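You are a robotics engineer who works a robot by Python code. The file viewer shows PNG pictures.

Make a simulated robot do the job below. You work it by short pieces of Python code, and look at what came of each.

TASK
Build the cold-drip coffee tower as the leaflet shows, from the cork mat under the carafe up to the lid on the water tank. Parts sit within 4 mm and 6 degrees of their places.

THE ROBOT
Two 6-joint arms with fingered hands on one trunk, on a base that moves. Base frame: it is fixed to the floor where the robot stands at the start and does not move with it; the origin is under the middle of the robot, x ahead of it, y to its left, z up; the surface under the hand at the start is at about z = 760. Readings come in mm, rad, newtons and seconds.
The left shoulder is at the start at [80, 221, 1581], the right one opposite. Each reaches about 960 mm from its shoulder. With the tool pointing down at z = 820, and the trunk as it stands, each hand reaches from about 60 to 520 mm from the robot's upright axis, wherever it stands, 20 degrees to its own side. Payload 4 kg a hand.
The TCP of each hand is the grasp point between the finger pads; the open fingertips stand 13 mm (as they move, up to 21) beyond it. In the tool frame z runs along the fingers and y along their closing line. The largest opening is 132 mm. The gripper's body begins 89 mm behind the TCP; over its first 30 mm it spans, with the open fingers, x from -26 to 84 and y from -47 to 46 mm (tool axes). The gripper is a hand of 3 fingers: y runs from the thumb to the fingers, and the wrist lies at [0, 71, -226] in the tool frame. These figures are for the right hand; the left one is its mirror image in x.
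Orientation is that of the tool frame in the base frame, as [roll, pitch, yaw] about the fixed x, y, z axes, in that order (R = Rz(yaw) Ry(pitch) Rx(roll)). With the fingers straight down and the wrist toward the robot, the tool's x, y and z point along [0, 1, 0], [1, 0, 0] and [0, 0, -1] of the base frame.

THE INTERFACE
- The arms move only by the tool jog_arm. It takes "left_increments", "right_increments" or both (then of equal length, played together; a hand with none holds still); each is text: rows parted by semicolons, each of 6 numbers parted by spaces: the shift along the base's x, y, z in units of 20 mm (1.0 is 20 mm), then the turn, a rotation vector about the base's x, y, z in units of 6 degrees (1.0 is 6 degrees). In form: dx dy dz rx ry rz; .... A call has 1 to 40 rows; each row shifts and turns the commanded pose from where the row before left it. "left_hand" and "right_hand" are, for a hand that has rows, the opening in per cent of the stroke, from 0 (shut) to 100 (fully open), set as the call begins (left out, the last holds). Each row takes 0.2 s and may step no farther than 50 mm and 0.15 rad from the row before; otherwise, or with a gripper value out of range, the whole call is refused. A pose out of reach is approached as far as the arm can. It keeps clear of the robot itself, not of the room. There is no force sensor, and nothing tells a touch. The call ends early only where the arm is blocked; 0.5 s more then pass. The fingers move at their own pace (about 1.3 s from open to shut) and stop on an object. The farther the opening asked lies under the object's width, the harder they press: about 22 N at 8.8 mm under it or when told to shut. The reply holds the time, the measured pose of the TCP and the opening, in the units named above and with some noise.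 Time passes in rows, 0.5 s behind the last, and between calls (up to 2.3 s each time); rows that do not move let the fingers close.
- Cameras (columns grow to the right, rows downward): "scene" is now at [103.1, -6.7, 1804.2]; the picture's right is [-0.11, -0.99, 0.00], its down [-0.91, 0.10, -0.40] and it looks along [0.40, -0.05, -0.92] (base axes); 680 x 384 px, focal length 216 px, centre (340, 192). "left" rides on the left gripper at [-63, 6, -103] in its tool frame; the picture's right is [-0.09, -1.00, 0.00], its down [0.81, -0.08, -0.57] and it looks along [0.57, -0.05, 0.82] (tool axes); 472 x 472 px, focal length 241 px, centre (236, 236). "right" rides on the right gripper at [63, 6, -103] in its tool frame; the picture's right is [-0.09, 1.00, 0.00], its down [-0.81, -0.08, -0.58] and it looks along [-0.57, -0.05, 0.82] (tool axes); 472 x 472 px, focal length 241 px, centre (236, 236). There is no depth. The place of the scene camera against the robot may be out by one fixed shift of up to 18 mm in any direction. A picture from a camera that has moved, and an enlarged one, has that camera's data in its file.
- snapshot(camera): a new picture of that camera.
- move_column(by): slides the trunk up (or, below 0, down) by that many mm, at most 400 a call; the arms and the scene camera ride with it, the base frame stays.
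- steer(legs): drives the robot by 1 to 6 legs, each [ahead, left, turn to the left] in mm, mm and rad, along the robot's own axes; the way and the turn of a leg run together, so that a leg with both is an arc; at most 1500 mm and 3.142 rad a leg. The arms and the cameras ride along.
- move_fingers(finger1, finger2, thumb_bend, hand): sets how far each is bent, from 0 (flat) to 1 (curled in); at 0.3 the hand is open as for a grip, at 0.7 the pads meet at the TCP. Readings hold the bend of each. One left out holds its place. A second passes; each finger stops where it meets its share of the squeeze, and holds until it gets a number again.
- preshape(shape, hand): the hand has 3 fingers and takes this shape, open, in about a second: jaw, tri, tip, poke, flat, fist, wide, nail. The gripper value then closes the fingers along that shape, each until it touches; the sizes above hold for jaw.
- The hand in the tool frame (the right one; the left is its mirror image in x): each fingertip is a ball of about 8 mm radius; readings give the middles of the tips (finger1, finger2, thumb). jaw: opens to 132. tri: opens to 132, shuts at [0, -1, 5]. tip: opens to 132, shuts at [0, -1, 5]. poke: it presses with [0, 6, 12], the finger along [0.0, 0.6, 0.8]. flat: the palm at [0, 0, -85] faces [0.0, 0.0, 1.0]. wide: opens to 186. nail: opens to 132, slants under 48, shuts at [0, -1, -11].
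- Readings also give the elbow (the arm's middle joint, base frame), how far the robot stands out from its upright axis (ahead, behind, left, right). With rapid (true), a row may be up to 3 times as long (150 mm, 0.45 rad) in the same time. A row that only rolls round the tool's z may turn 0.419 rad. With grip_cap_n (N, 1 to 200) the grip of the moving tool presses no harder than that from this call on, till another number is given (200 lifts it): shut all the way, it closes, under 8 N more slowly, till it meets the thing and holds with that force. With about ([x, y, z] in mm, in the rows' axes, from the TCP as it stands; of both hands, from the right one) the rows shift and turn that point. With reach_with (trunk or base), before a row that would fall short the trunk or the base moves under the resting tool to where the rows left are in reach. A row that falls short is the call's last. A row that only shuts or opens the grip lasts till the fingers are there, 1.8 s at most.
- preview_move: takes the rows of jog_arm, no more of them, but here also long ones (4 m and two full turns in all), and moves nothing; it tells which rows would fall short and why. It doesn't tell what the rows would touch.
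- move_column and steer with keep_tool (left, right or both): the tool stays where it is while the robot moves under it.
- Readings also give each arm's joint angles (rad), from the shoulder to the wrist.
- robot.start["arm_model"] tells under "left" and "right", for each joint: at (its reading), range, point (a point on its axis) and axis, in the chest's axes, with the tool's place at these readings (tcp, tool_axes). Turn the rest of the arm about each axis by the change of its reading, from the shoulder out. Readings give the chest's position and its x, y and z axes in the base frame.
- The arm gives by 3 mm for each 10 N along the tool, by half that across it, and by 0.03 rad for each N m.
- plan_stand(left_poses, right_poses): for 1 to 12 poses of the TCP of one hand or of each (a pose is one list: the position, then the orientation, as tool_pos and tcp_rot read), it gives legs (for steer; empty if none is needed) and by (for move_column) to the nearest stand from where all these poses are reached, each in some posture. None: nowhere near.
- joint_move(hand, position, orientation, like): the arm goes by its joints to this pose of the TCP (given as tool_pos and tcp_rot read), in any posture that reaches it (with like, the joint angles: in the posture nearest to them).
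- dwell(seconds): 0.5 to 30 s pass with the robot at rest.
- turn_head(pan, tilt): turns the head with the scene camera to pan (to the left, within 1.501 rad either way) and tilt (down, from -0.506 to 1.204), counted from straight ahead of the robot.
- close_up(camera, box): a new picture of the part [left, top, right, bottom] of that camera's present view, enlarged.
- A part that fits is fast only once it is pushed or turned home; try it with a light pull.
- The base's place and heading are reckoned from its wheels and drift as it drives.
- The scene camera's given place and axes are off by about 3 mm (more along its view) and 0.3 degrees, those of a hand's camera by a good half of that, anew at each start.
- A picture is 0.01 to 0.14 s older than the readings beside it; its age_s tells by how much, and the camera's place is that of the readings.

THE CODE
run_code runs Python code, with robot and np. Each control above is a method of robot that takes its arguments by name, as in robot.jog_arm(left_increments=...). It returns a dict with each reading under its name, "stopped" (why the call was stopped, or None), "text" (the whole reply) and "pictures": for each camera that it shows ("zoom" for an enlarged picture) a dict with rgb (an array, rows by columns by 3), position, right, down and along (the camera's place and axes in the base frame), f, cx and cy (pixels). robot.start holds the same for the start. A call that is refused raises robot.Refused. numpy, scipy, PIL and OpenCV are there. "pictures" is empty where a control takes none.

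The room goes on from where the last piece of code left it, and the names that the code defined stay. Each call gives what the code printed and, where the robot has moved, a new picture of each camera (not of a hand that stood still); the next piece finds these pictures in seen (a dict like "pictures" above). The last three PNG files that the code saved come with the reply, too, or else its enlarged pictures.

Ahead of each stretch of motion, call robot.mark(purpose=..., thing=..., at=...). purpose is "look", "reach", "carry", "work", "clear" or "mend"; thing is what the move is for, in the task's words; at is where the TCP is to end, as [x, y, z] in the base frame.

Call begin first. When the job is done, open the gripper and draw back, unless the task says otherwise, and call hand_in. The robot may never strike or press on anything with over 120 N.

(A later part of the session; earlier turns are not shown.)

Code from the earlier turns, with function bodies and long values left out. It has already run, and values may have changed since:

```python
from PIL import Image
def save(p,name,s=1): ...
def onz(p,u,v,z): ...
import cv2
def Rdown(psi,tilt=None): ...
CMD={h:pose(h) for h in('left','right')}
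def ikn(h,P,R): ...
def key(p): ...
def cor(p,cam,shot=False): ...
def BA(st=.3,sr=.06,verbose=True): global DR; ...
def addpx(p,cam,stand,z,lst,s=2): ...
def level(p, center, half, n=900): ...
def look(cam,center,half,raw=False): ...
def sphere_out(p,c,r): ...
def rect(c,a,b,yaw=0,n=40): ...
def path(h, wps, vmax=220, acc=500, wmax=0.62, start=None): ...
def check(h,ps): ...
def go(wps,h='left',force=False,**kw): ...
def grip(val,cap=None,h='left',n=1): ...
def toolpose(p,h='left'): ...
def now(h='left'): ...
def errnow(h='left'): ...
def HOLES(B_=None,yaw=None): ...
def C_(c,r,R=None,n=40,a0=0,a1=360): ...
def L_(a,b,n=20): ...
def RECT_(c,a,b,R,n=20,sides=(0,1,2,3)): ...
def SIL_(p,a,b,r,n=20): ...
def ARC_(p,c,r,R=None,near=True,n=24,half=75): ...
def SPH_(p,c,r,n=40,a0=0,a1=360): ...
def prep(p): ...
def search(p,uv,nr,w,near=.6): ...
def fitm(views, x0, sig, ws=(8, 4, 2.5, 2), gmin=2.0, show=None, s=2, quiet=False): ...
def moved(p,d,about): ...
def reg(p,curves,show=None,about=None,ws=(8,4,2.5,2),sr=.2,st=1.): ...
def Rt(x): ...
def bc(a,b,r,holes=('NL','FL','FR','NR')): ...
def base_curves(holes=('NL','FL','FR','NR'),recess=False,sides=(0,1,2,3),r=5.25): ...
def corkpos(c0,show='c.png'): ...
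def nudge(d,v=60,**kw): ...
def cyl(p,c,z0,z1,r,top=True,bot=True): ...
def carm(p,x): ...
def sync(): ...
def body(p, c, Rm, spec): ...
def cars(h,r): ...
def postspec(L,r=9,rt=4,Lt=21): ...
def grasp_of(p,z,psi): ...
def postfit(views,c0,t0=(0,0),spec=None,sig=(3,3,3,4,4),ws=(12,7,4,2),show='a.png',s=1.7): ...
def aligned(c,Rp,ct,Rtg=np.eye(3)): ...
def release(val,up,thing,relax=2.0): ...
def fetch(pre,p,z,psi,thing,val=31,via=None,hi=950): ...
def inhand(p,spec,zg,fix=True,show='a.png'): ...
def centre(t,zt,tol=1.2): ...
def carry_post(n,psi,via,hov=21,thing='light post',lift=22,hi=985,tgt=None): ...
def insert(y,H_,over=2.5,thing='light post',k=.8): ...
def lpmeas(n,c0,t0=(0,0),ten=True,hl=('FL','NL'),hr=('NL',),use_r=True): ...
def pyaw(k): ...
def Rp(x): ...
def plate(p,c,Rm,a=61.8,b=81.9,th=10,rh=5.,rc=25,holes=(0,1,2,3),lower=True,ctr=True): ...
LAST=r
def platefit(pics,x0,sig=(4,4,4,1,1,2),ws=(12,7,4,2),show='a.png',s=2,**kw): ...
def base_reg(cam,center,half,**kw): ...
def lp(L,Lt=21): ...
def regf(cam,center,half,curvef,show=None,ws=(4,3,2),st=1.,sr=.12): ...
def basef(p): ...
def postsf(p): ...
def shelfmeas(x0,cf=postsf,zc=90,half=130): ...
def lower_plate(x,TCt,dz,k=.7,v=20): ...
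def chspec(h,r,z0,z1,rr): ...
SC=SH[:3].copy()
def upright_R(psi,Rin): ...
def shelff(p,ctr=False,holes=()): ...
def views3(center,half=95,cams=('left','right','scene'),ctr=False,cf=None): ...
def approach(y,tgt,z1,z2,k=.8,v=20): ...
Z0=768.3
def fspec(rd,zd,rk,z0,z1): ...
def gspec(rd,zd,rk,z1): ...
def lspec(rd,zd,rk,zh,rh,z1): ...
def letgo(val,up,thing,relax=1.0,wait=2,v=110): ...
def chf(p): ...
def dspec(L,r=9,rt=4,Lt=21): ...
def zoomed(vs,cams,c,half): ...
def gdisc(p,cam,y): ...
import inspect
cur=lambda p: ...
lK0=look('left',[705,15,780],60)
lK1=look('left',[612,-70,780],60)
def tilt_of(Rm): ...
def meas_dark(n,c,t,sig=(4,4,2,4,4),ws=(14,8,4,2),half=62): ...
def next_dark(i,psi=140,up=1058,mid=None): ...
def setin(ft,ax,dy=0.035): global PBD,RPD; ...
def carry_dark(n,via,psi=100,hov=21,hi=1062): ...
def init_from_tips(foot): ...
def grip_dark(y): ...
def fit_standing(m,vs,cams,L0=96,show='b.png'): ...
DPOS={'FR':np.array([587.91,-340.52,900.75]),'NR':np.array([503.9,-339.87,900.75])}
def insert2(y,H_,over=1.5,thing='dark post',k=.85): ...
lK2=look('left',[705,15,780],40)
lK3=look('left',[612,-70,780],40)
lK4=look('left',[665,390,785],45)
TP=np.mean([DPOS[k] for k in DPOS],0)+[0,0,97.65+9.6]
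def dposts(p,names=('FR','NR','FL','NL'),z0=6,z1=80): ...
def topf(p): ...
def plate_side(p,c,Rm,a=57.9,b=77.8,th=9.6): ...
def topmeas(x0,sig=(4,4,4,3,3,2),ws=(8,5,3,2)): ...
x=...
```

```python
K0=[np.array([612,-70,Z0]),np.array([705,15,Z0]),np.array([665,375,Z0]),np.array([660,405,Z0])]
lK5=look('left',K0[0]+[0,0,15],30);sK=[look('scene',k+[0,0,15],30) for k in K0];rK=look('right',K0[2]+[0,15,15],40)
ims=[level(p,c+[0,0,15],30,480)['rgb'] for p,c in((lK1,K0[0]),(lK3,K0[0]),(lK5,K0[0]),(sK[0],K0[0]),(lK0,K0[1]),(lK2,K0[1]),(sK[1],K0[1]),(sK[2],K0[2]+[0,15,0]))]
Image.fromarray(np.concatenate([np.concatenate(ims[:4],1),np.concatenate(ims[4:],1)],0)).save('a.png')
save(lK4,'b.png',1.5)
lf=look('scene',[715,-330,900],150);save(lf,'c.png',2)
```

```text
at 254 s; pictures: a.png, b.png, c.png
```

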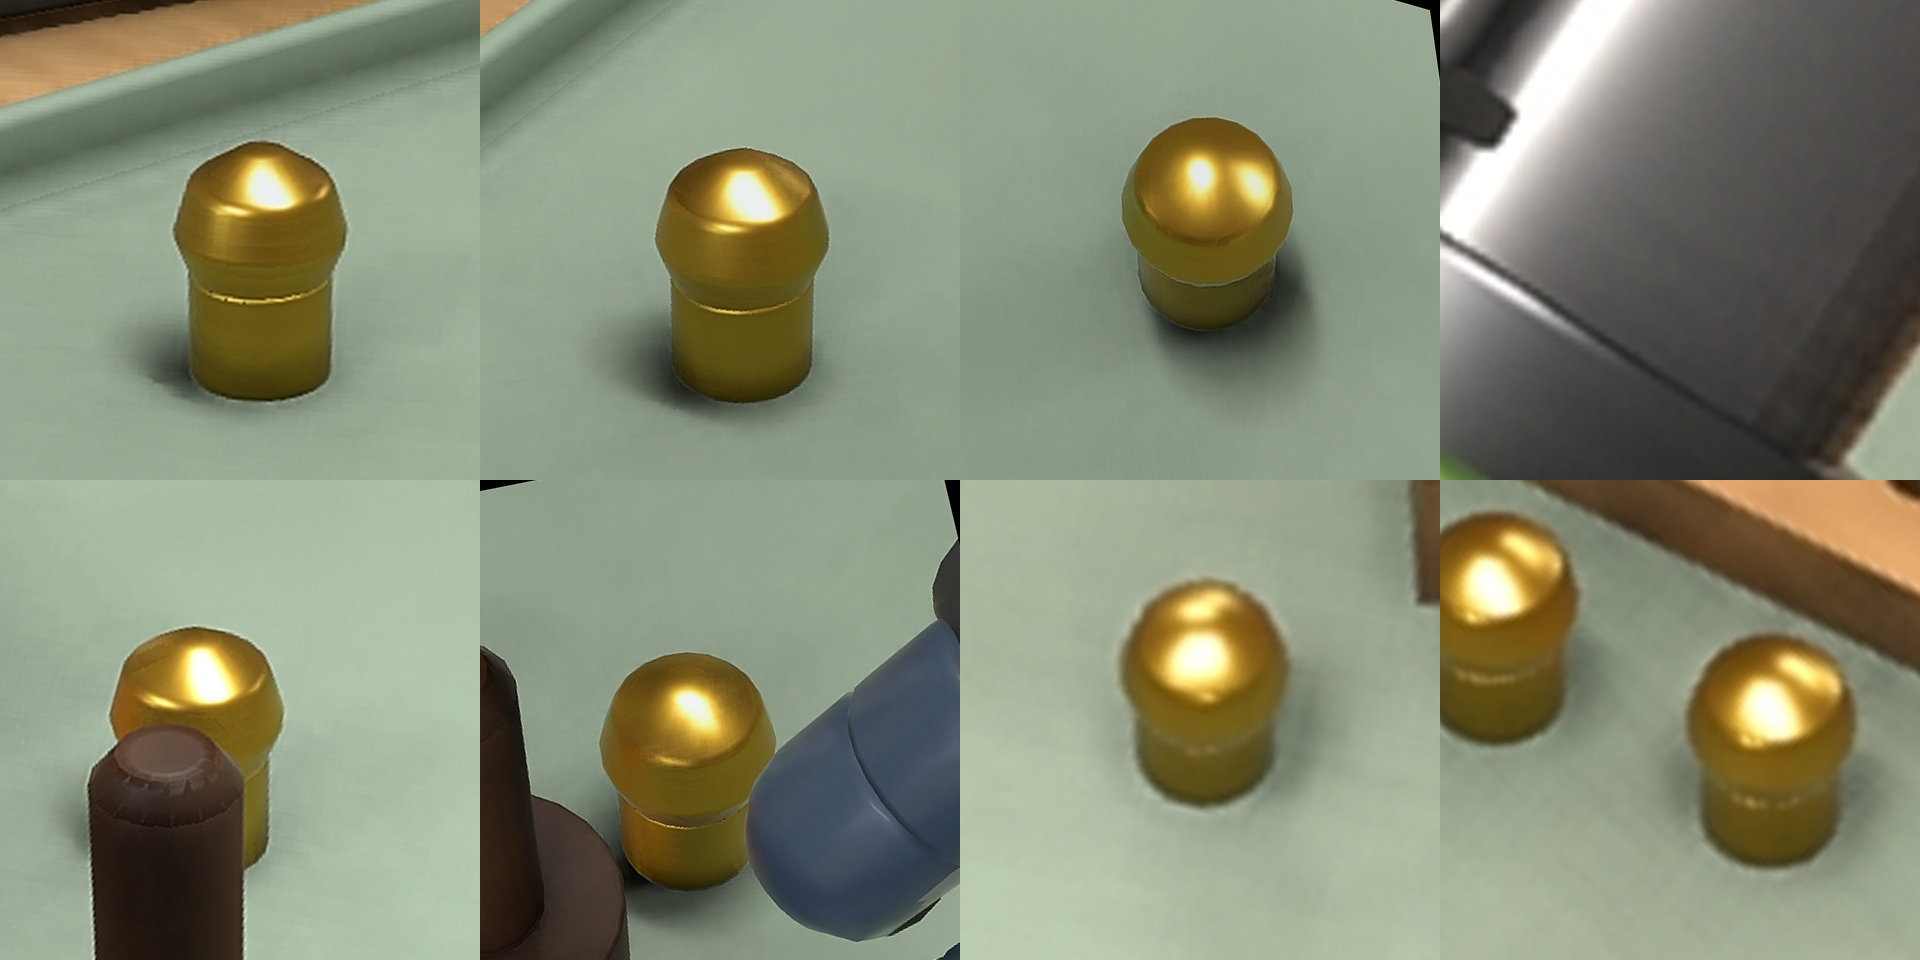

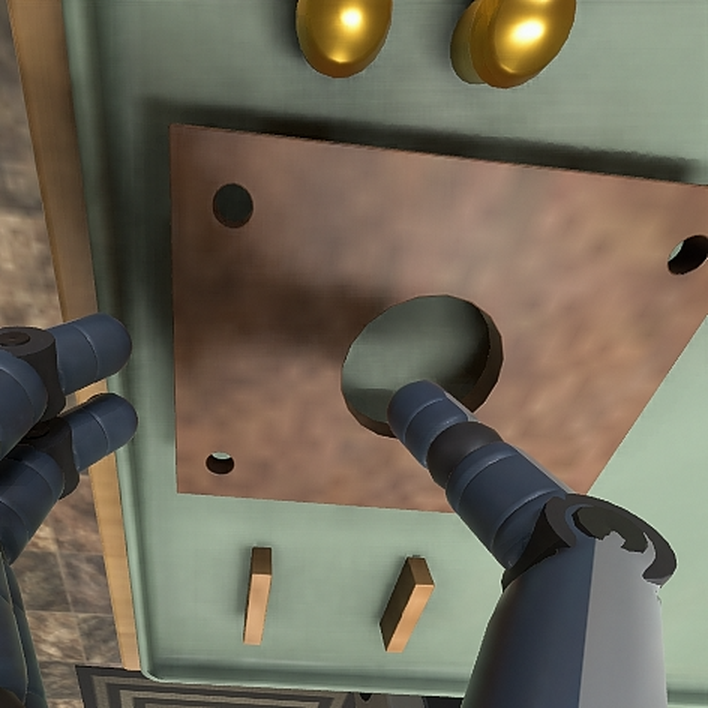

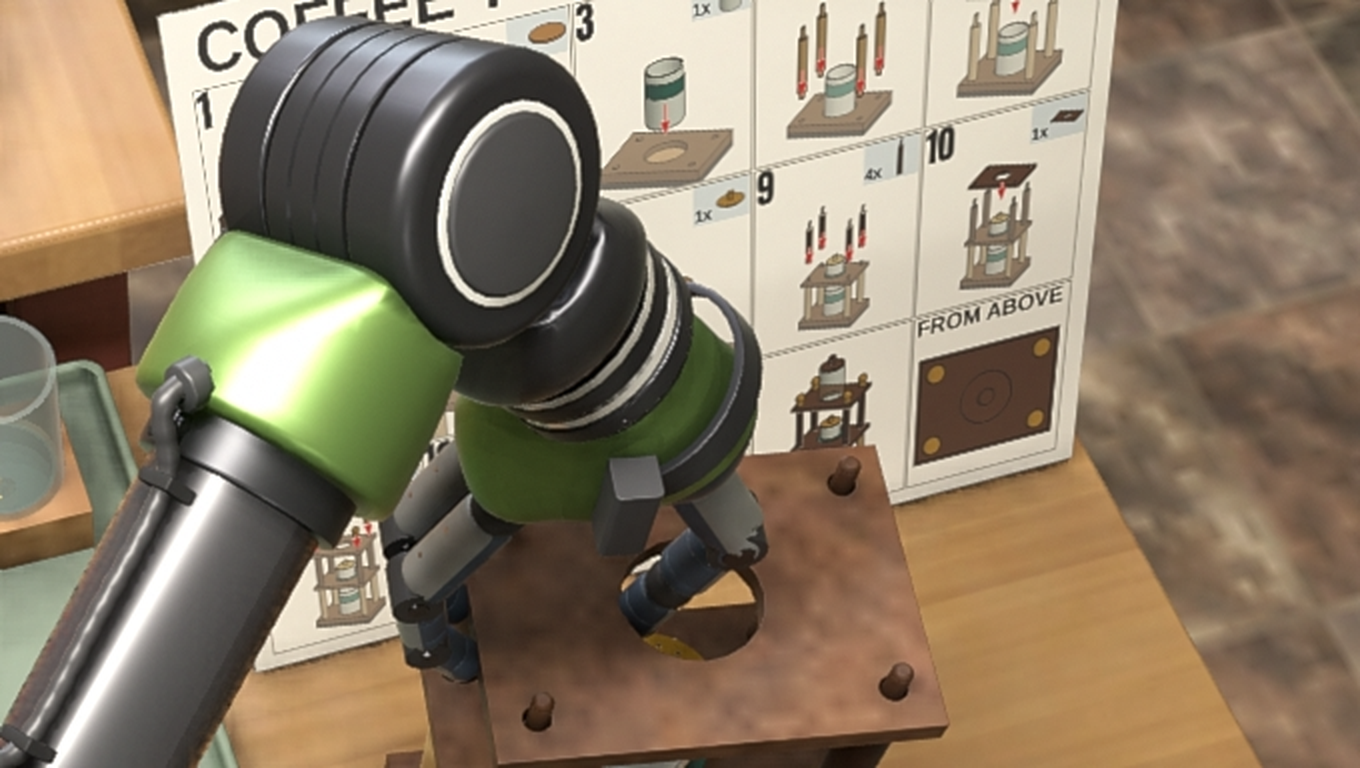

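```python
def kn_prof(s): return [(0,s[0]),(s[1],s[0]),(s[2],s[3]),(s[4],s[5]),(s[6],0.8)]
def rev_sil(p,c,Rm,prof,n=64,keep=None):
    # outline of a convex-ish body of revolution: union outline by sampling circles; returns list of point pairs
    zs_=np.concatenate([np.linspace(prof[i][0],prof[i+1][0],7)[:-1] for i in range(len(prof)-1)]+[[prof[-1][0]]]);rs=np.interp(zs_,[q[0] for q in prof],[q[1] for q in prof])
    return zs_,rs
def knob_curves(p,c,Rm,s):
    c=np.array(c);v=Rm.T@(p['position']-c-Rm@[0,0,20]);el=np.degrees(np.arctan2(v[2],np.hypot(v[0],v[1])))
    sp=[('n',0,s[0],80)]
    zt=min(s[1]-1,max(3,s[2]-7*np.tan(np.radians(min(el,80)))-2))
    sp+=[('s',0.5,s[0],zt)]
    cs=body(p,c,Rm,sp)
    # widest ring: only the two side bits; shoulder ring: far half
    az=np.arctan2(v[1],v[0])
    def arc(z,r,a0,a1,n):
        a=az+np.radians(np.linspace(a0,a1,n));X=lambda a:c+(Rm@np.stack([r*np.cos(a),r*np.sin(a),0*a+z])).T
        return np.stack([X(a),X(a+.01)],1)
    w=12 if el<30 else 28
    cs+=[arc(s[2],s[3],90-w,90+w*.7,9),arc(s[2],s[3],-90+w,-90-w*.7,9)]
    if el>33: cs+=[arc(s[4],s[5],125,235,20)]
    elif el>12: cs+=[arc(s[4],s[5],105,130,6),arc(s[4],s[5],-105,-130,6)]
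    return cs
KS=np.array([8.9,14,20.5,10.9,27.5,9.0,33])
def elev(p,c): v=p['position']-c;return np.degrees(np.arctan2(v[2],np.hypot(*v[:2])))
print([round(elev(p,K0[0])) for p in(lK1,lK3,lK5)])
x=fitm(lambda x:[(p,knob_curves(p,x[:3],np.eye(3),np.r_[x[3],14,x[4:8],33])) for p in(lK1,lK3,lK5)],np.r_[K0[0]+[1,-2,0],8.9,20.5,10.9,27.5,9],(4,4,1,.5,2,.5,2,.7),ws=(25,14,8,4,2),show='a.png',s=1.35)
```

```text
[27, 35, 66]
Traceback (most recent call last):
  File "code123", line 25, in <module>
    x=fitm(lambda x:[(p,knob_curves(p,x[:3],np.eye(3),np.r_[x[3],14,x[4:8],33])) for p in(lK1,lK3,lK5)],np.r_[K0[0]+[1,-2,0],8.9,20.5,10.9,27.5,9],(4,4,1,.5,2,.5,2,.7),ws=(25,14,8,4,2),show='a.png',s=1.35)
  File "code24", line 53, in fitm
    f=least_squares(res,x,x_scale=np.minimum(sig,1));x=f.x
  File "code24", line 49, in res
    rr=[((uv-e)*nr).sum(1) for (p,uv,_),(e,nr,wt) in zip(flat(x),T_)]
          ~~^~
ValueError: operands could not be broadcast together with shapes (102,2) (94,2)
at 254 s; pictures: none, as the robot has not moved
```

```python
def knob_curves(p,c,Rm,s,c0,parts='fbhs'):
    c=np.array(c);v=Rm.T@(p['position']-c-Rm@[0,0,20]);el=elev(p,np.array(c0)+[0,0,20])
    zt=min(s[1]-1,max(3,20.5-7*np.tan(np.radians(min(el,80)))-2))
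    sp=([('n',0,s[0],80)] if 'f' in parts else [])+([('s',0.5,s[0],zt)] if 'b' in parts else [])
    cs=body(p,c,Rm,sp);az=np.arctan2(v[1],v[0])
    def arc(z,r,a0,a1,n):
        a=az+np.radians(np.linspace(a0,a1,n));X=lambda a:c+(Rm@np.stack([r*np.cos(a),r*np.sin(a),0*a+z])).T
        return np.stack([X(a),X(a+.01)],1)
    w=10 if el<30 else 22
    if 'h' in parts and el>15: cs+=[arc(s[2],s[3],90-w,90+w*.7,9),arc(s[2],s[3],-90+w,-90-w*.7,9)]
    if 's' in parts:
        if el>33: cs+=[arc(s[4],s[5],130,230,20)]
        elif el>15: cs+=[arc(s[4],s[5],108,130,6),arc(s[4],s[5],-108,-130,6)]
        else:
            for sg in(1,-1):
                e=Rm@np.array([np.cos(az+sg*np.pi/2),np.sin(az+sg*np.pi/2),0]);u=Rm@[0,0,1.]
                cs+=[L_(c+e*s[3]+u*s[2],c+e*s[5]+u*s[4],8),L_(c+e*s[5]+u*s[4],c+e*1.0+u*s[6],8)]
    return cs
x=fitm(lambda x:[(p,knob_curves(p,x[:3],np.eye(3),np.r_[x[3],14,x[4:8],33],K0[0])) for p in(lK1,lK3,lK5)],np.r_[K0[0]+[1,-2,0],8.9,20.5,10.9,27.5,9],(4,4,1,.5,2,.5,2,.7),ws=(25,14,8,4,2),show='a.png',s=1.35)
```

```text
fit [612.88 -65.62 767.28   8.94  18.69  10.72  27.02   7.39] sd [0.02 0.03 0.05 0.02 0.16 0.03 0.18 0.12] inl ['10/94', '80/94', '67/102']
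at 254 s; pictures: a.png
```

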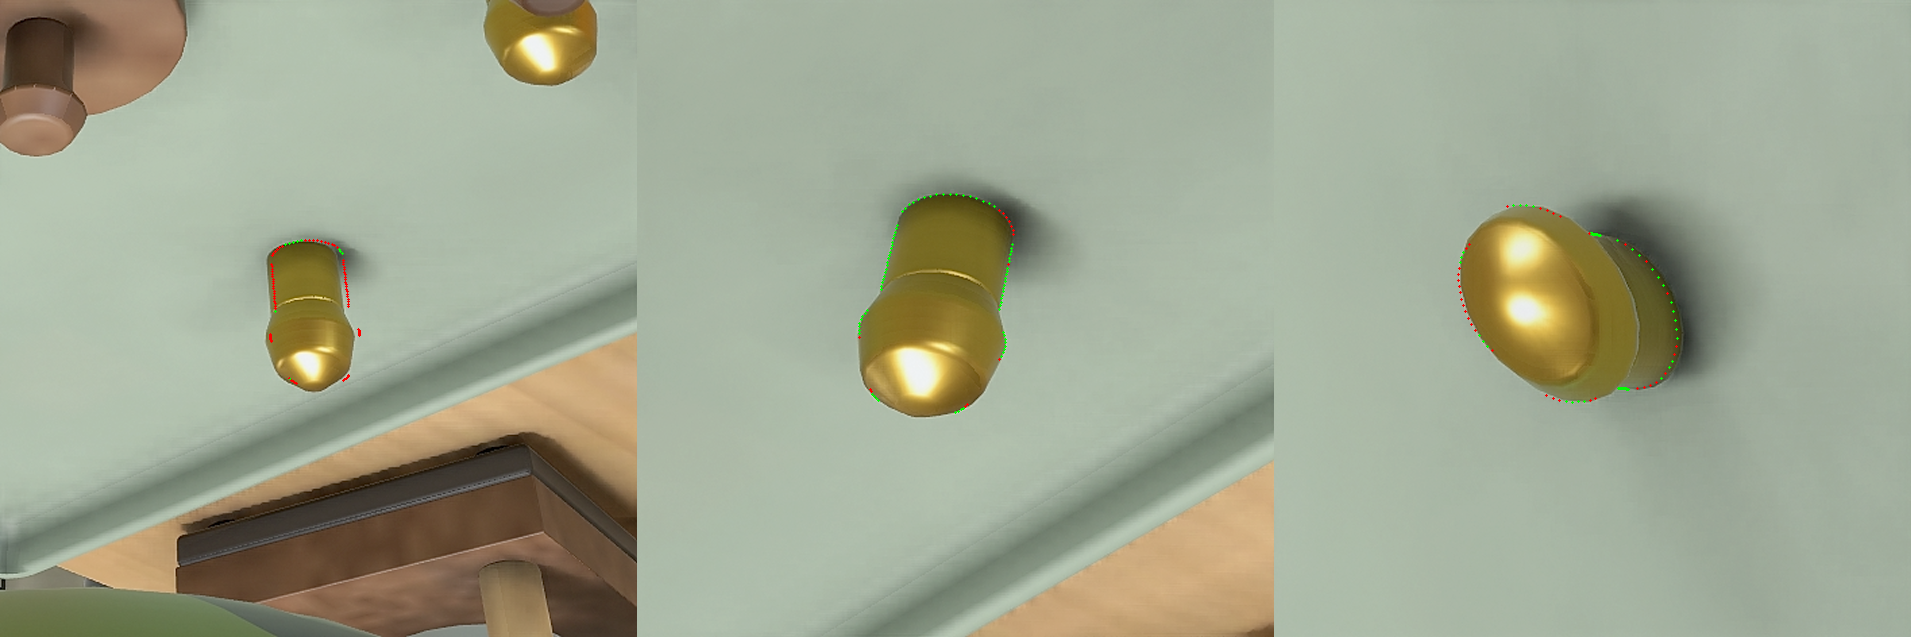

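```python
KS=np.array([8.9,14,19,10.8,26,8.7,31.5]);KN=[np.array([612.9,-66.3,767.8])]
def kfit(ps,c0,sig=(5,5,.3,.05,.05),ws=(12,8,4,2),show='a.png',s=1.4,parts='fbhs',t0=(0,0)):
    if isinstance(parts,str): parts=[parts]*len(ps)
    return fitm(lambda y:[(p,knob_curves(p,y[:3],Rt(y[3:5]),KS,c0,pt)) for p,pt in zip(ps,parts)],np.r_[c0,t0],sig,ws=ws,show=show,s=s)
sA=look('scene',[665,390,785],60)
save(sA,'c.png',2)
k1=kfit([sK[1],lK2],np.array([706,15,767.8]),show='a.png')
# gold blobs for the pair
im=sA['rgb'].astype(float);m=((im[...,0]-im[...,2])/(im.sum(2)+1)>.25)&(im[...,1]>im[...,0]*.66)
nb,lab,st,ce=cv2.connectedComponentsWithStats(cv2.morphologyEx(m.astype('uint8'),cv2.MORPH_CLOSE,np.ones((9,9),'uint8')))
for i in range(1,nb):
    if st[i,4]>300: print(st[i],onz(sA,ce[i],784))
```

```text
fit [710.38  15.15 767.88  -0.    -0.01] sd [0.23 0.08 0.29 0.05 0.05] inl ['98/102', '1/102']
Traceback (most recent call last):
  File "code125", line 12, in <module>
    if st[i,4]>300: print(st[i],onz(sA,ce[i],784))
                                ~~~^^^^^^^^^^^^^^
TypeError: onz() missing 1 required positional argument: 'z'
at 254 s; pictures: c.png, a.png
```

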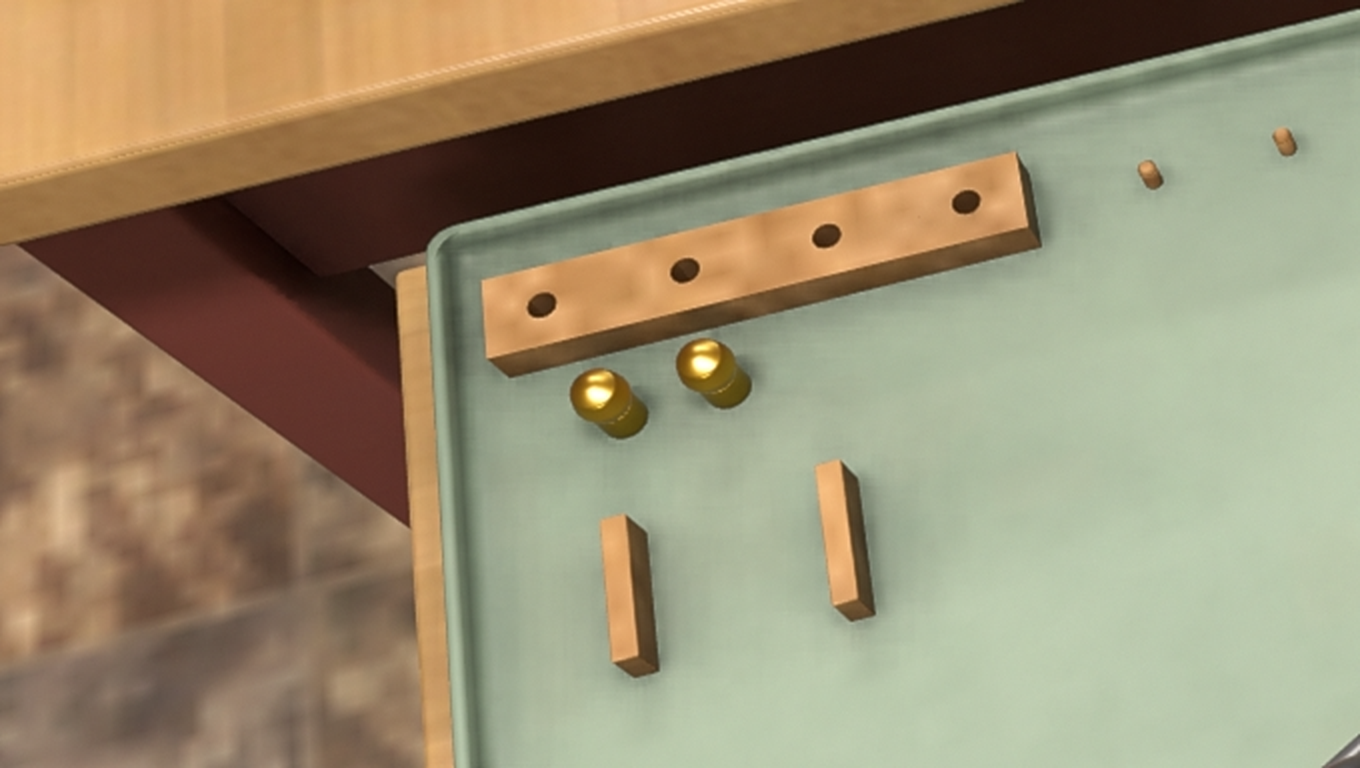

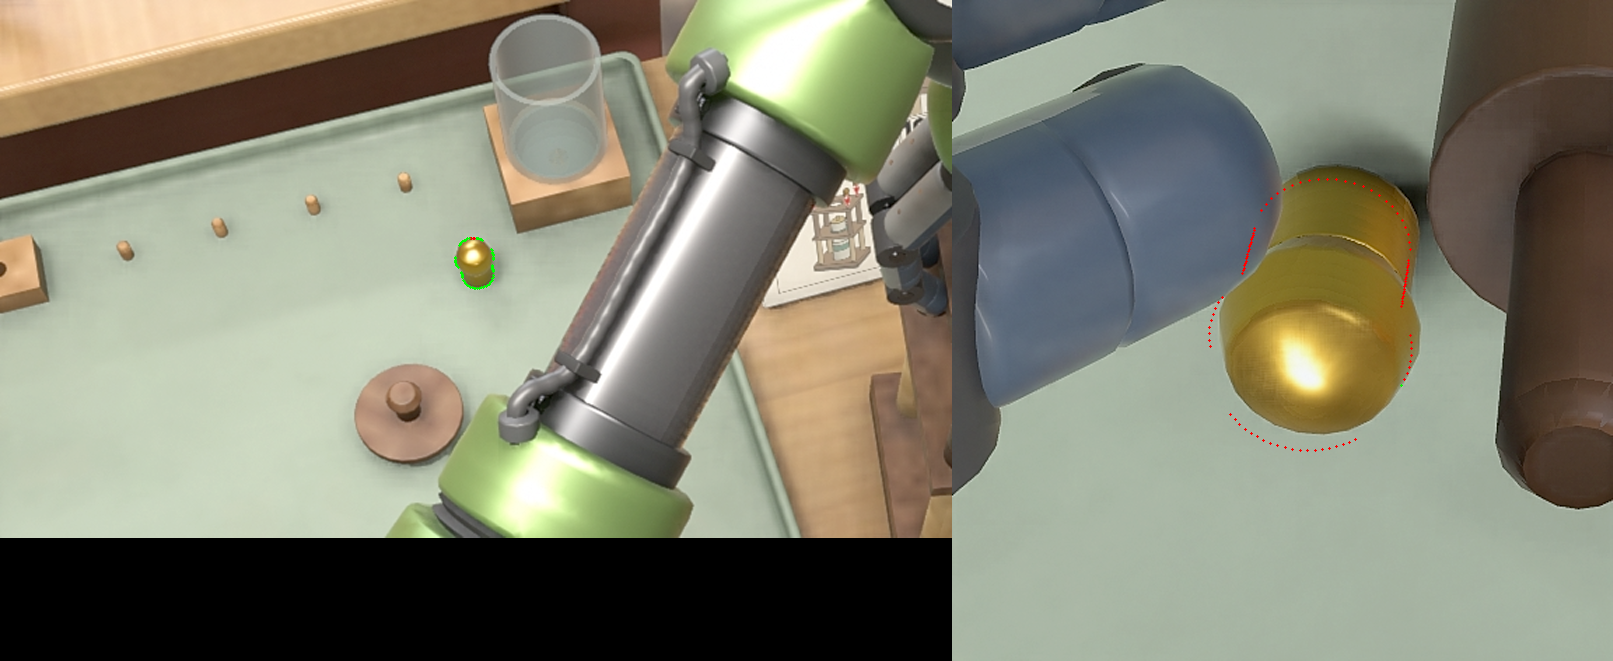

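```python
KN=[KN[0],np.array([711.3,15.3,767.8])]
for u,v in((728/2,388/2),(625/2,417/2)):
    c0=onz(sA,u,v,767.8);k=kfit([sA],c0,ws=(6,4,2),s=2);KN.append(k[:3])
print(KN)
rack=[onz(sA,u/2,v/2,784) for u,v in((487,357),(1024,228),(1017,152),(482,281))];print(np.round(rack,1))
rest=[onz(sA,u/2,v/2,785) for u,v in((601,519),(625,514),(637,657),(613,663),(816,464),(840,460),(857,599),(834,604))];print(np.round(rest,1))
print([onz(sA,u/2,v/2,779) for u,v in((434,250),(457,700))])
print(LAST['left_fingertips'])
```

```text
fit [670.47 379.6  767.73   0.    -0.  ] sd [0.21 0.19 0.3  0.05 0.05] inl ['102/102']
  fit [661.82 418.48 767.73   0.    -0.  ] sd [0.21 0.2  0.3  0.05 0.05] inl ['102/102']
[array([612.9, -66.3, 767.8]), array([711.3,  15.3, 767.8]), array([670.47, 379.6 , 767.73]), array([661.82, 418.48, 767.73])]
[[685.8 465.7 784. ]
 [720.3 261.7 784. ]
 [756.  265.8 784. ]
 [720.1 471.7 784. ]]
[[610.7 414.3 785. ]
 [611.8 405.6 785. ]
 [553.  395.5 785. ]
 [551.6 404.  785. ]
 [624.7 335.7 785. ]
 [625.4 326.8 785. ]
 [567.1 316.8 785. ]
 [566.1 325.1 785. ]]
[array([739.69, 495.25, 779.  ]), array([545.94, 462.45, 779.  ])]
[[-11.7, 32.5, 4.3], [11.6, 31.8, 5.5], [0.2, -32.9, 4.6]]
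at 254 s; pictures: a.png
```

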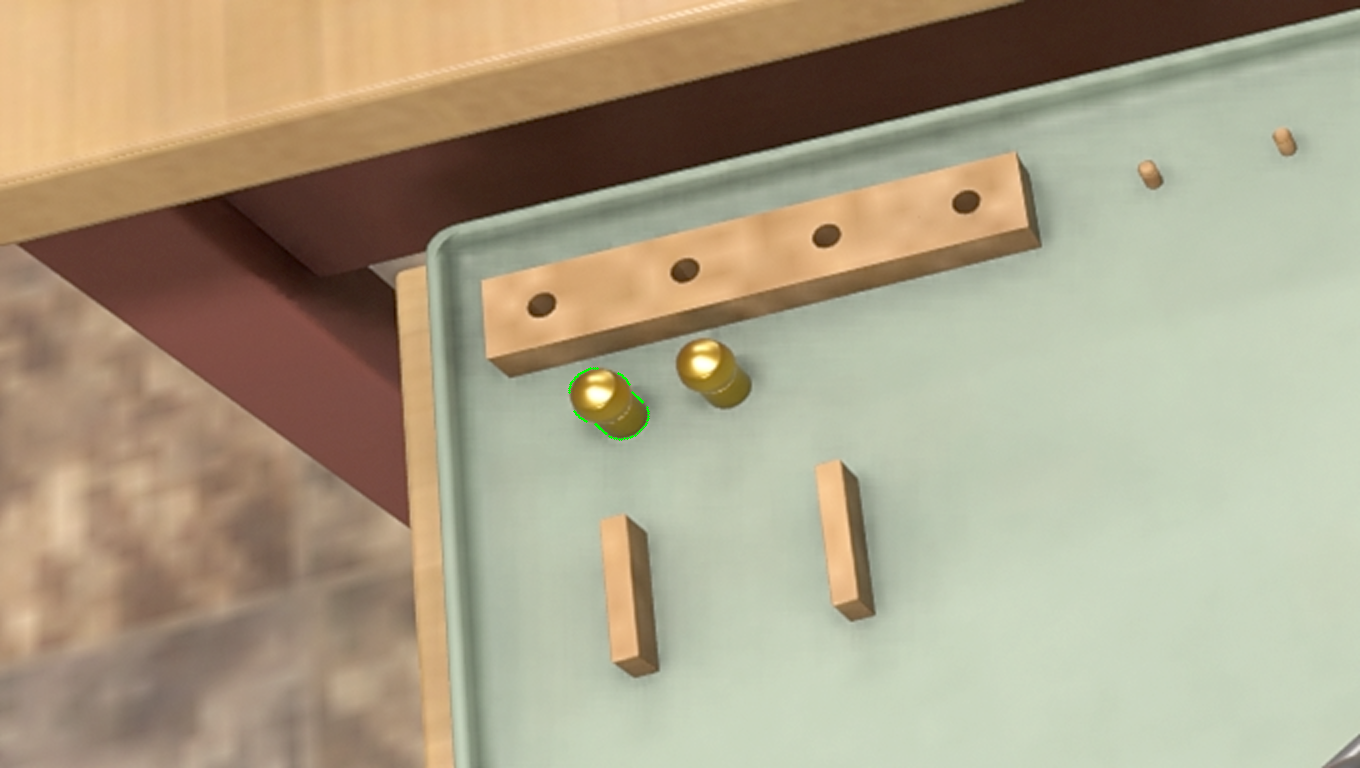

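```python
kp=np.array([(0,8.9),(14,8.9),(19,10.8),(26,8.7),(31.5,1)])
def knob_pts(c):
    z=np.linspace(0,31.5,22);r=np.interp(z,kp[:,0],kp[:,1]);a=np.linspace(0,2*np.pi,36,endpoint=False)
    return np.array([c+[ri*np.cos(t),ri*np.sin(t),zi] for zi,ri in zip(z,r) for t in a])
rk=np.array([rack[0]+(rack[1]-rack[0])*t+[0,0,-dz] for t in np.linspace(0,1,200) for dz in(0,4,8)])
def finger_axes(P,R,h):
    out=[]
    for x_,sg in((-12,1),(12,1),(0,-1)):
        pts=[np.array([x_,sg*h,4.6]),np.array([x_,sg*(h+17.5),4.6-23]),np.array([x_,sg*(h+30),4.6-52])]
        out.append(np.array([P+R@(a+(b-a)*t) for a,b in zip(pts[:-1],pts[1:]) for t in np.linspace(0,1,12)]))
    return out
from scipy.spatial.distance import cdist
for h in(22.5,24.5):
  for psi in(125,130,135,140,145,150):
    R_=Rdown(psi);G=KN[3]+[0,0,18]-R_@[0,2,0]
    f=np.concatenate([np.concatenate(finger_axes(G+[0,0,dz],R_,h)) for dz in(0,3,6,10)])
    print(h,psi,'C',round(cdist(f,knob_pts(KN[2])).min()-9,1),'rack',round(cdist(f,rk).min()-9,1),'own',round(cdist(f,knob_pts(KN[3])).min()-9,1),np.round(ikn('left',G,R_)[1],2))
for m in DPOS: print(m,[np.round(ikn('left',np.r_[DPOS[m][:2],z],Rdown(100))[1],2) for z in(1026,1075)])
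for z in(1075,1150,1200):print(z,[np.round(ikn('left',np.r_[TP[:2],z],Rdown(ps))[1],2) for ps in(90,100,110,120)])
```

```text
Traceback (most recent call last):
  File "code127", line 17, in <module>
    print(h,psi,'C',round(cdist(f,knob_pts(KN[2])).min()-9,1),'rack',round(cdist(f,rk).min()-9,1),'own',round(cdist(f,knob_pts(KN[3])).min()-9,1),np.round(ikn('left',G,R_)[1],2))
                                                                                                                                                           ~~~~~~~~~~~~~~~~^^^
TypeError: 'NoneType' object is not subscriptable
at 254 s; pictures: none, as the robot has not moved
```

```python
def mg(P,R):
    o=ikn('left',np.array(P,float),R);return None if o is None else round(float(o[1]),2)
for h in(22.5,24.5):
  for psi in(125,130,135,140,145,150):
    R_=Rdown(psi);G=KN[3]+[0,0,18]-R_@[0,2,0]
    f=np.concatenate([np.concatenate(finger_axes(G+[0,0,dz],R_,h)) for dz in(0,3,6,10)])
    print(h,psi,'C',round(cdist(f,knob_pts(KN[2])).min()-9,1),'rack',round(cdist(f,rk).min()-9,1),'own',round(cdist(f,knob_pts(KN[3])).min()-9,1),mg(G,R_))
for m in DPOS: print(m,[mg(np.r_[DPOS[m][:2],z],Rdown(100)) for z in(1026,1075)])
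for z in(1075,1150,1200):print(z,[mg(np.r_[TP[:2],z],Rdown(ps)) for ps in(90,100,110,120)])
```

```text
22.5 125 C -2.8 rack 10.1 own 4.2 None
22.5 130 C -0.4 rack 7.8 own 4.1 0.22
22.5 135 C 2.2 rack 5.7 own 4.2 0.41
22.5 140 C 4.7 rack 3.8 own 4.1 0.5
22.5 145 C 7.3 rack 2.0 own 4.2 0.57
22.5 150 C 9.7 rack 0.5 own 4.1 0.63
24.5 125 C -3.4 rack 9.3 own 5.9 None
24.5 130 C -0.8 rack 6.9 own 5.9 0.22
24.5 135 C 1.9 rack 4.6 own 5.9 0.41
24.5 140 C 4.6 rack 2.6 own 5.9 0.5
24.5 145 C 7.3 rack 0.8 own 5.9 0.57
24.5 150 C 9.7 rack -0.8 own 5.9 0.63
FR [0.48, 0.43]
NR [0.34, 0.3]
FL [0.52, 0.41]
NL [0.43, 0.35]
1075 [0.41, 0.4, 0.24, 0.07]
1150 [0.26, 0.31, 0.19, 0.05]
1200 [0.18, 0.22, 0.16, 0.03]
at 254 s; pictures: none, as the robot has not moved
```

```python
TPm=x_top=np.array([546.64,-278.26,1008.3])
r=letgo(52,46,'top plate',relax=1.0,wait=2)
OFF=np.array([0.3,3.5,0]);KZ=18.2
def kgrasp(c,psi): return np.array(c)+[0,0,KZ]-Rdown(psi)@OFF
G=kgrasp(KN[0],108);P0=CMD['left'][0]
robot.mark(purpose='reach',thing='brass knob',at=G.tolist())
r=go([(P0+[12,85,8],None,None,35),([G[0],G[1]-6,900],Rdown(108),None,50),(G+[0,0,36],None,110)],left_hand=27)
P,R=errnow();pic=look('left',KN[0]+[0,0,16],30)
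k=kfit([pic],KN[0],sig=(4,4,1,.05,.05),ws=(25,14,8,4,2),s=1.6);print('in tool',R.T@(k[:3]-P))
x,qr,qs=topmeas(np.r_[TP,0,0,-.74]);Image.open('a.png').save('b.png');k=kfit([pic],k[:3],sig=(4,4,1,.05,.05),ws=(4,2),s=1.6)
```

```text
rows 6 margin 0.38 at 5 reach 564 step [18.11  0.  ]
left t 256.3 pos [ 548.3 -227.8 1048.2] err [-0.36  1.5  -0.36] rot err deg [-0.24  0.21 -0.04] w 67.7 chest z 1451.5 stopped None
rows 12 margin 0.28 at 2 reach 627 step [41.35  0.08]
left t 259.1 pos [613.3 -67.3 822.2] err [-0.97  2.24  0.2 ] rot err deg [0.07 0.08 0.02] w 35.8 chest z 1451.6 stopped None
now [613.6  -68.35 822.03] err [-0.67  1.19  0.03] rot [ 0.18  0.11 -0.1 ]
  fit [611.75 -65.76 766.13  -0.01   0.01] sd [0.07 0.03 0.17 0.05 0.05] inl ['93/102']
in tool [ 0.92  2.84 55.91]
  fit [-1.99  0.46  1.1  -0.07 -0.03 -0.06] sd [0.3  0.25 0.33 0.05 0.05 0.04] inl ['219/292']
   right shift at target [-1.61  0.2   0.75]
  fit [-1.62  0.59  1.9  -0.04  0.02  0.05] sd [0.78 0.8  0.74 0.06 0.06 0.05] inl ['197/292']
   scene shift at target [-1.68  0.38  1.93]
  fit [ 546.34 -277.72 1008.09   -0.13   -0.01   -1.  ] sd [0.05 0.05 0.06 0.05 0.05 0.04] inl ['137/162', '269/292']
plate - target [-0.54  0.42  0.11] [-0.13 -0.01 -0.26]
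  fit [611.72 -65.77 766.05  -0.01   0.  ] sd [0.07 0.03 0.17 0.05 0.05] inl ['93/102']
at 259 s; pictures: scene, left, b.png, a.png
```

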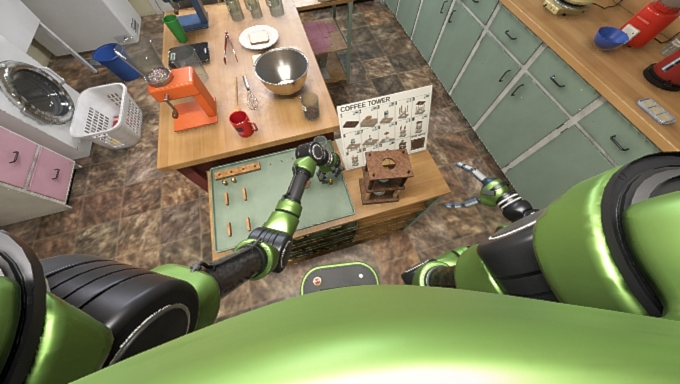

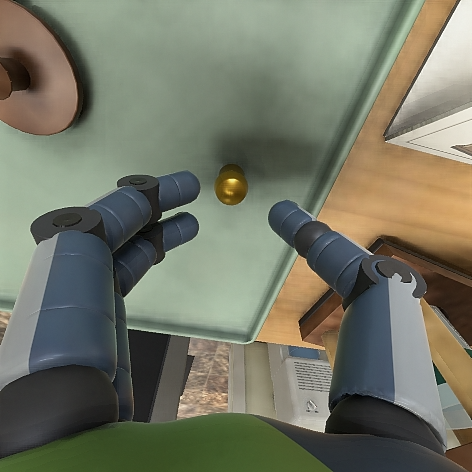

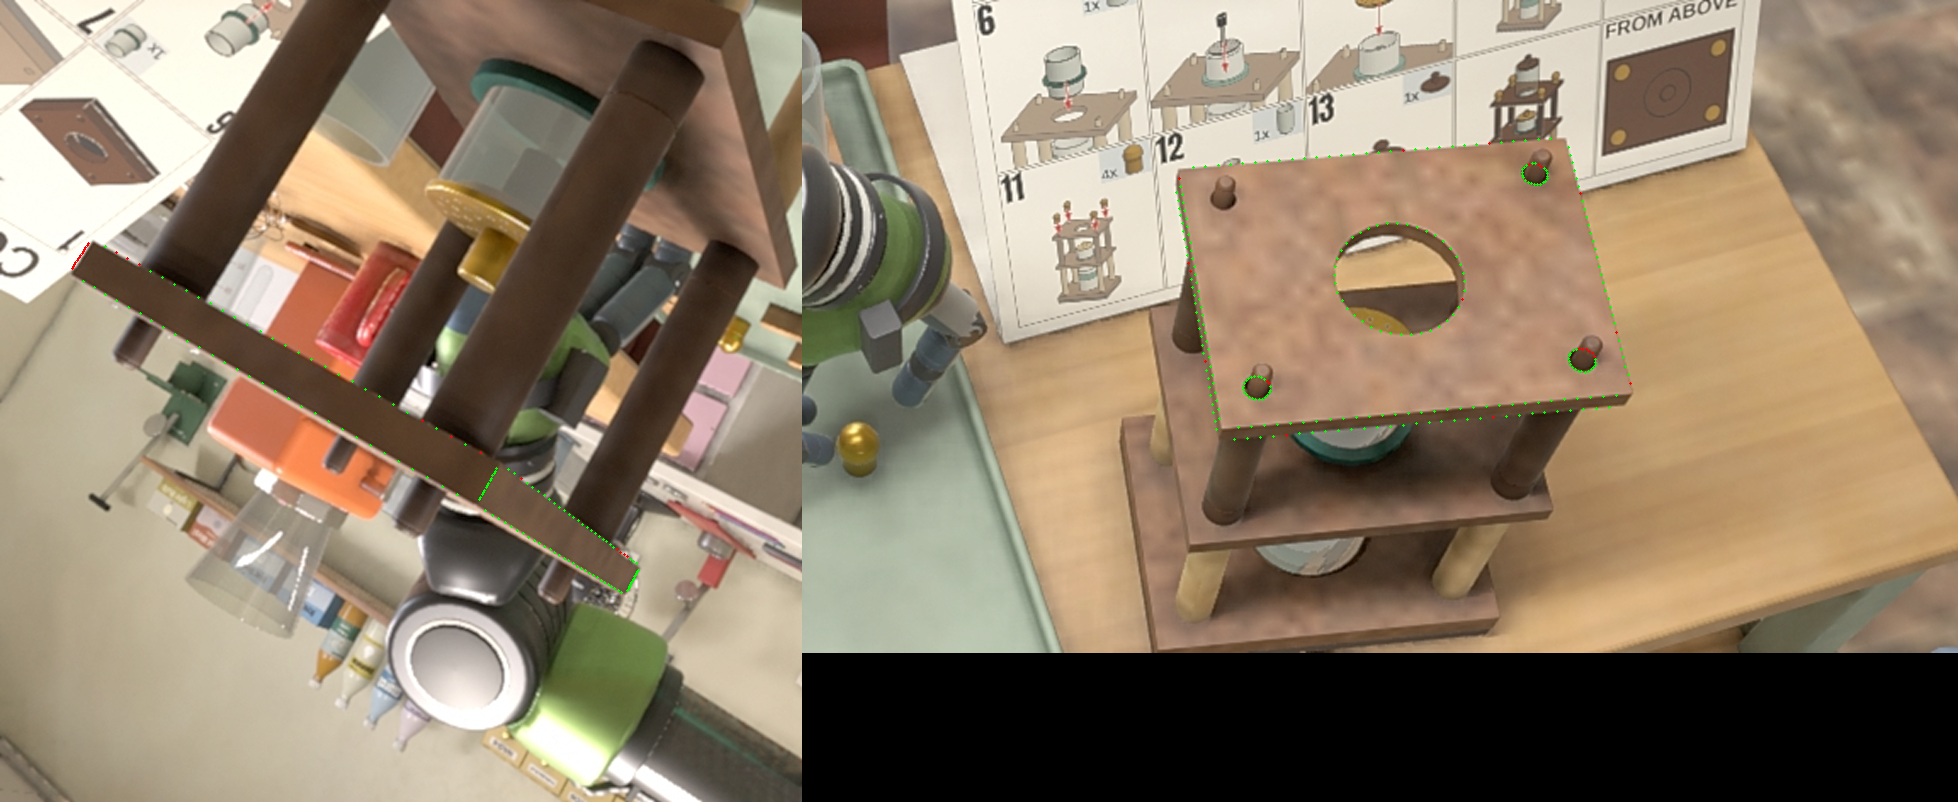

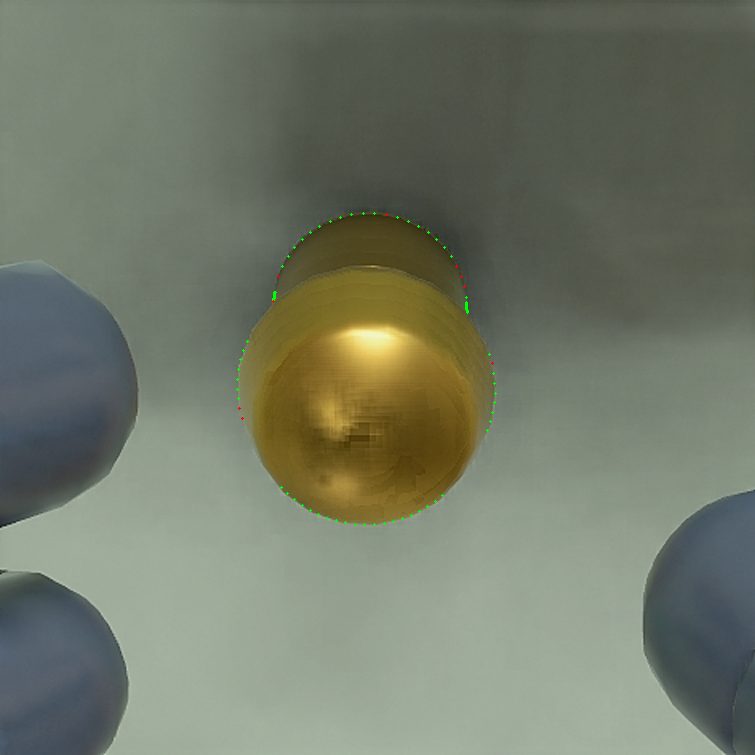

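```python
TPm=np.array([546.34,-277.72,1008.1]);RTm=Rp([0,0,-1.0])
vs=[None]+views3(SC+[0,0,55],120,('right','scene'),cf=topf)
PT_={}
for m in DPOS:
    c=np.r_[DPOS[m][:2],TPm[2]];zs=zoomed(vs[1:],('right','scene'),c+[0,0,6],22)
    y=fitm(lambda y:[(zs[0],body(zs[0],y[:3],np.eye(3),[('s',1,3.9,10.3),('n',12.4,2.3,60)])),(zs[1],body(zs[1],y[:3],np.eye(3),[('s',2,3.9,10),('f',11,3.8,60)]))],c,(1,1,.5),ws=(8,5,3,2),show=f'pin{m}.png',s=.8)
    PT_[m]=y;print(m,y-c)
ims=[np.array(Image.open(f'pin{n}.png')) for n in DPOS]
Image.fromarray(np.concatenate([np.concatenate(ims[:2],1),np.concatenate(ims[2:],1)],0)).save('b.png')
r=nudge([0,0,-37],60);P,R=errnow()
pic=look('left',KN[0]+[0,0,16],30)
k=kfit([pic],k[:3],sig=(4,4,1,.05,.05),ws=(25,14,8,4,2),s=1.6);print('in tool',R.T@(k[:3]-P))
```

```text
fit [-2.09  0.45  1.08 -0.07 -0.04 -0.07] sd [0.32 0.27 0.35 0.05 0.06 0.05] inl ['216/292']
   right shift at target [-1.64  0.19  0.77]
  fit [-1.57  0.59  1.85 -0.05  0.03  0.07] sd [0.81 0.82 0.74 0.06 0.06 0.05] inl ['201/292']
   scene shift at target [-1.67  0.44  1.84]
  fit [ 588.09 -340.67 1008.3 ] sd [0.05 0.06 0.05] inl ['45/64', '56/64']
FR [ 0.18 -0.15  0.2 ]
  fit [ 504.02 -339.83 1008.25] sd [0.03 0.06 0.03] inl ['52/64', '60/64']
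NR [0.12 0.04 0.15]
  fit [ 589.51 -216.09 1007.25] sd [0.05 0.08 0.04] inl ['63/64', '49/64']
FL [-0.35  0.23 -0.85]
  fit [ 505.94 -215.62 1008.3 ] sd [0.04 0.07 0.04] inl ['49/64', '53/64']
NL [0.07 0.24 0.2 ]
rows 4 margin 0.9 at 0 reach 652 step [11.05  0.  ]
left t 260.3 pos [615.3 -69.1 787.5] err [1.03 0.44 2.5 ] rot err deg [0.07 0.08 0.02] w 35.8 chest z 1451.6 stopped None
now [615.2  -68.97 786.06] err [0.93 0.57 1.06] rot [ 0.28  0.08 -0.01]
  fit [612.32 -65.99 764.99   0.01   0.02] sd [0.09 0.04 0.14 0.05 0.05] inl ['84/102']
in tool [ 1.82  3.61 21.09]
at 260 s; pictures: scene, left, pinNL.png, b.png, a.png
```

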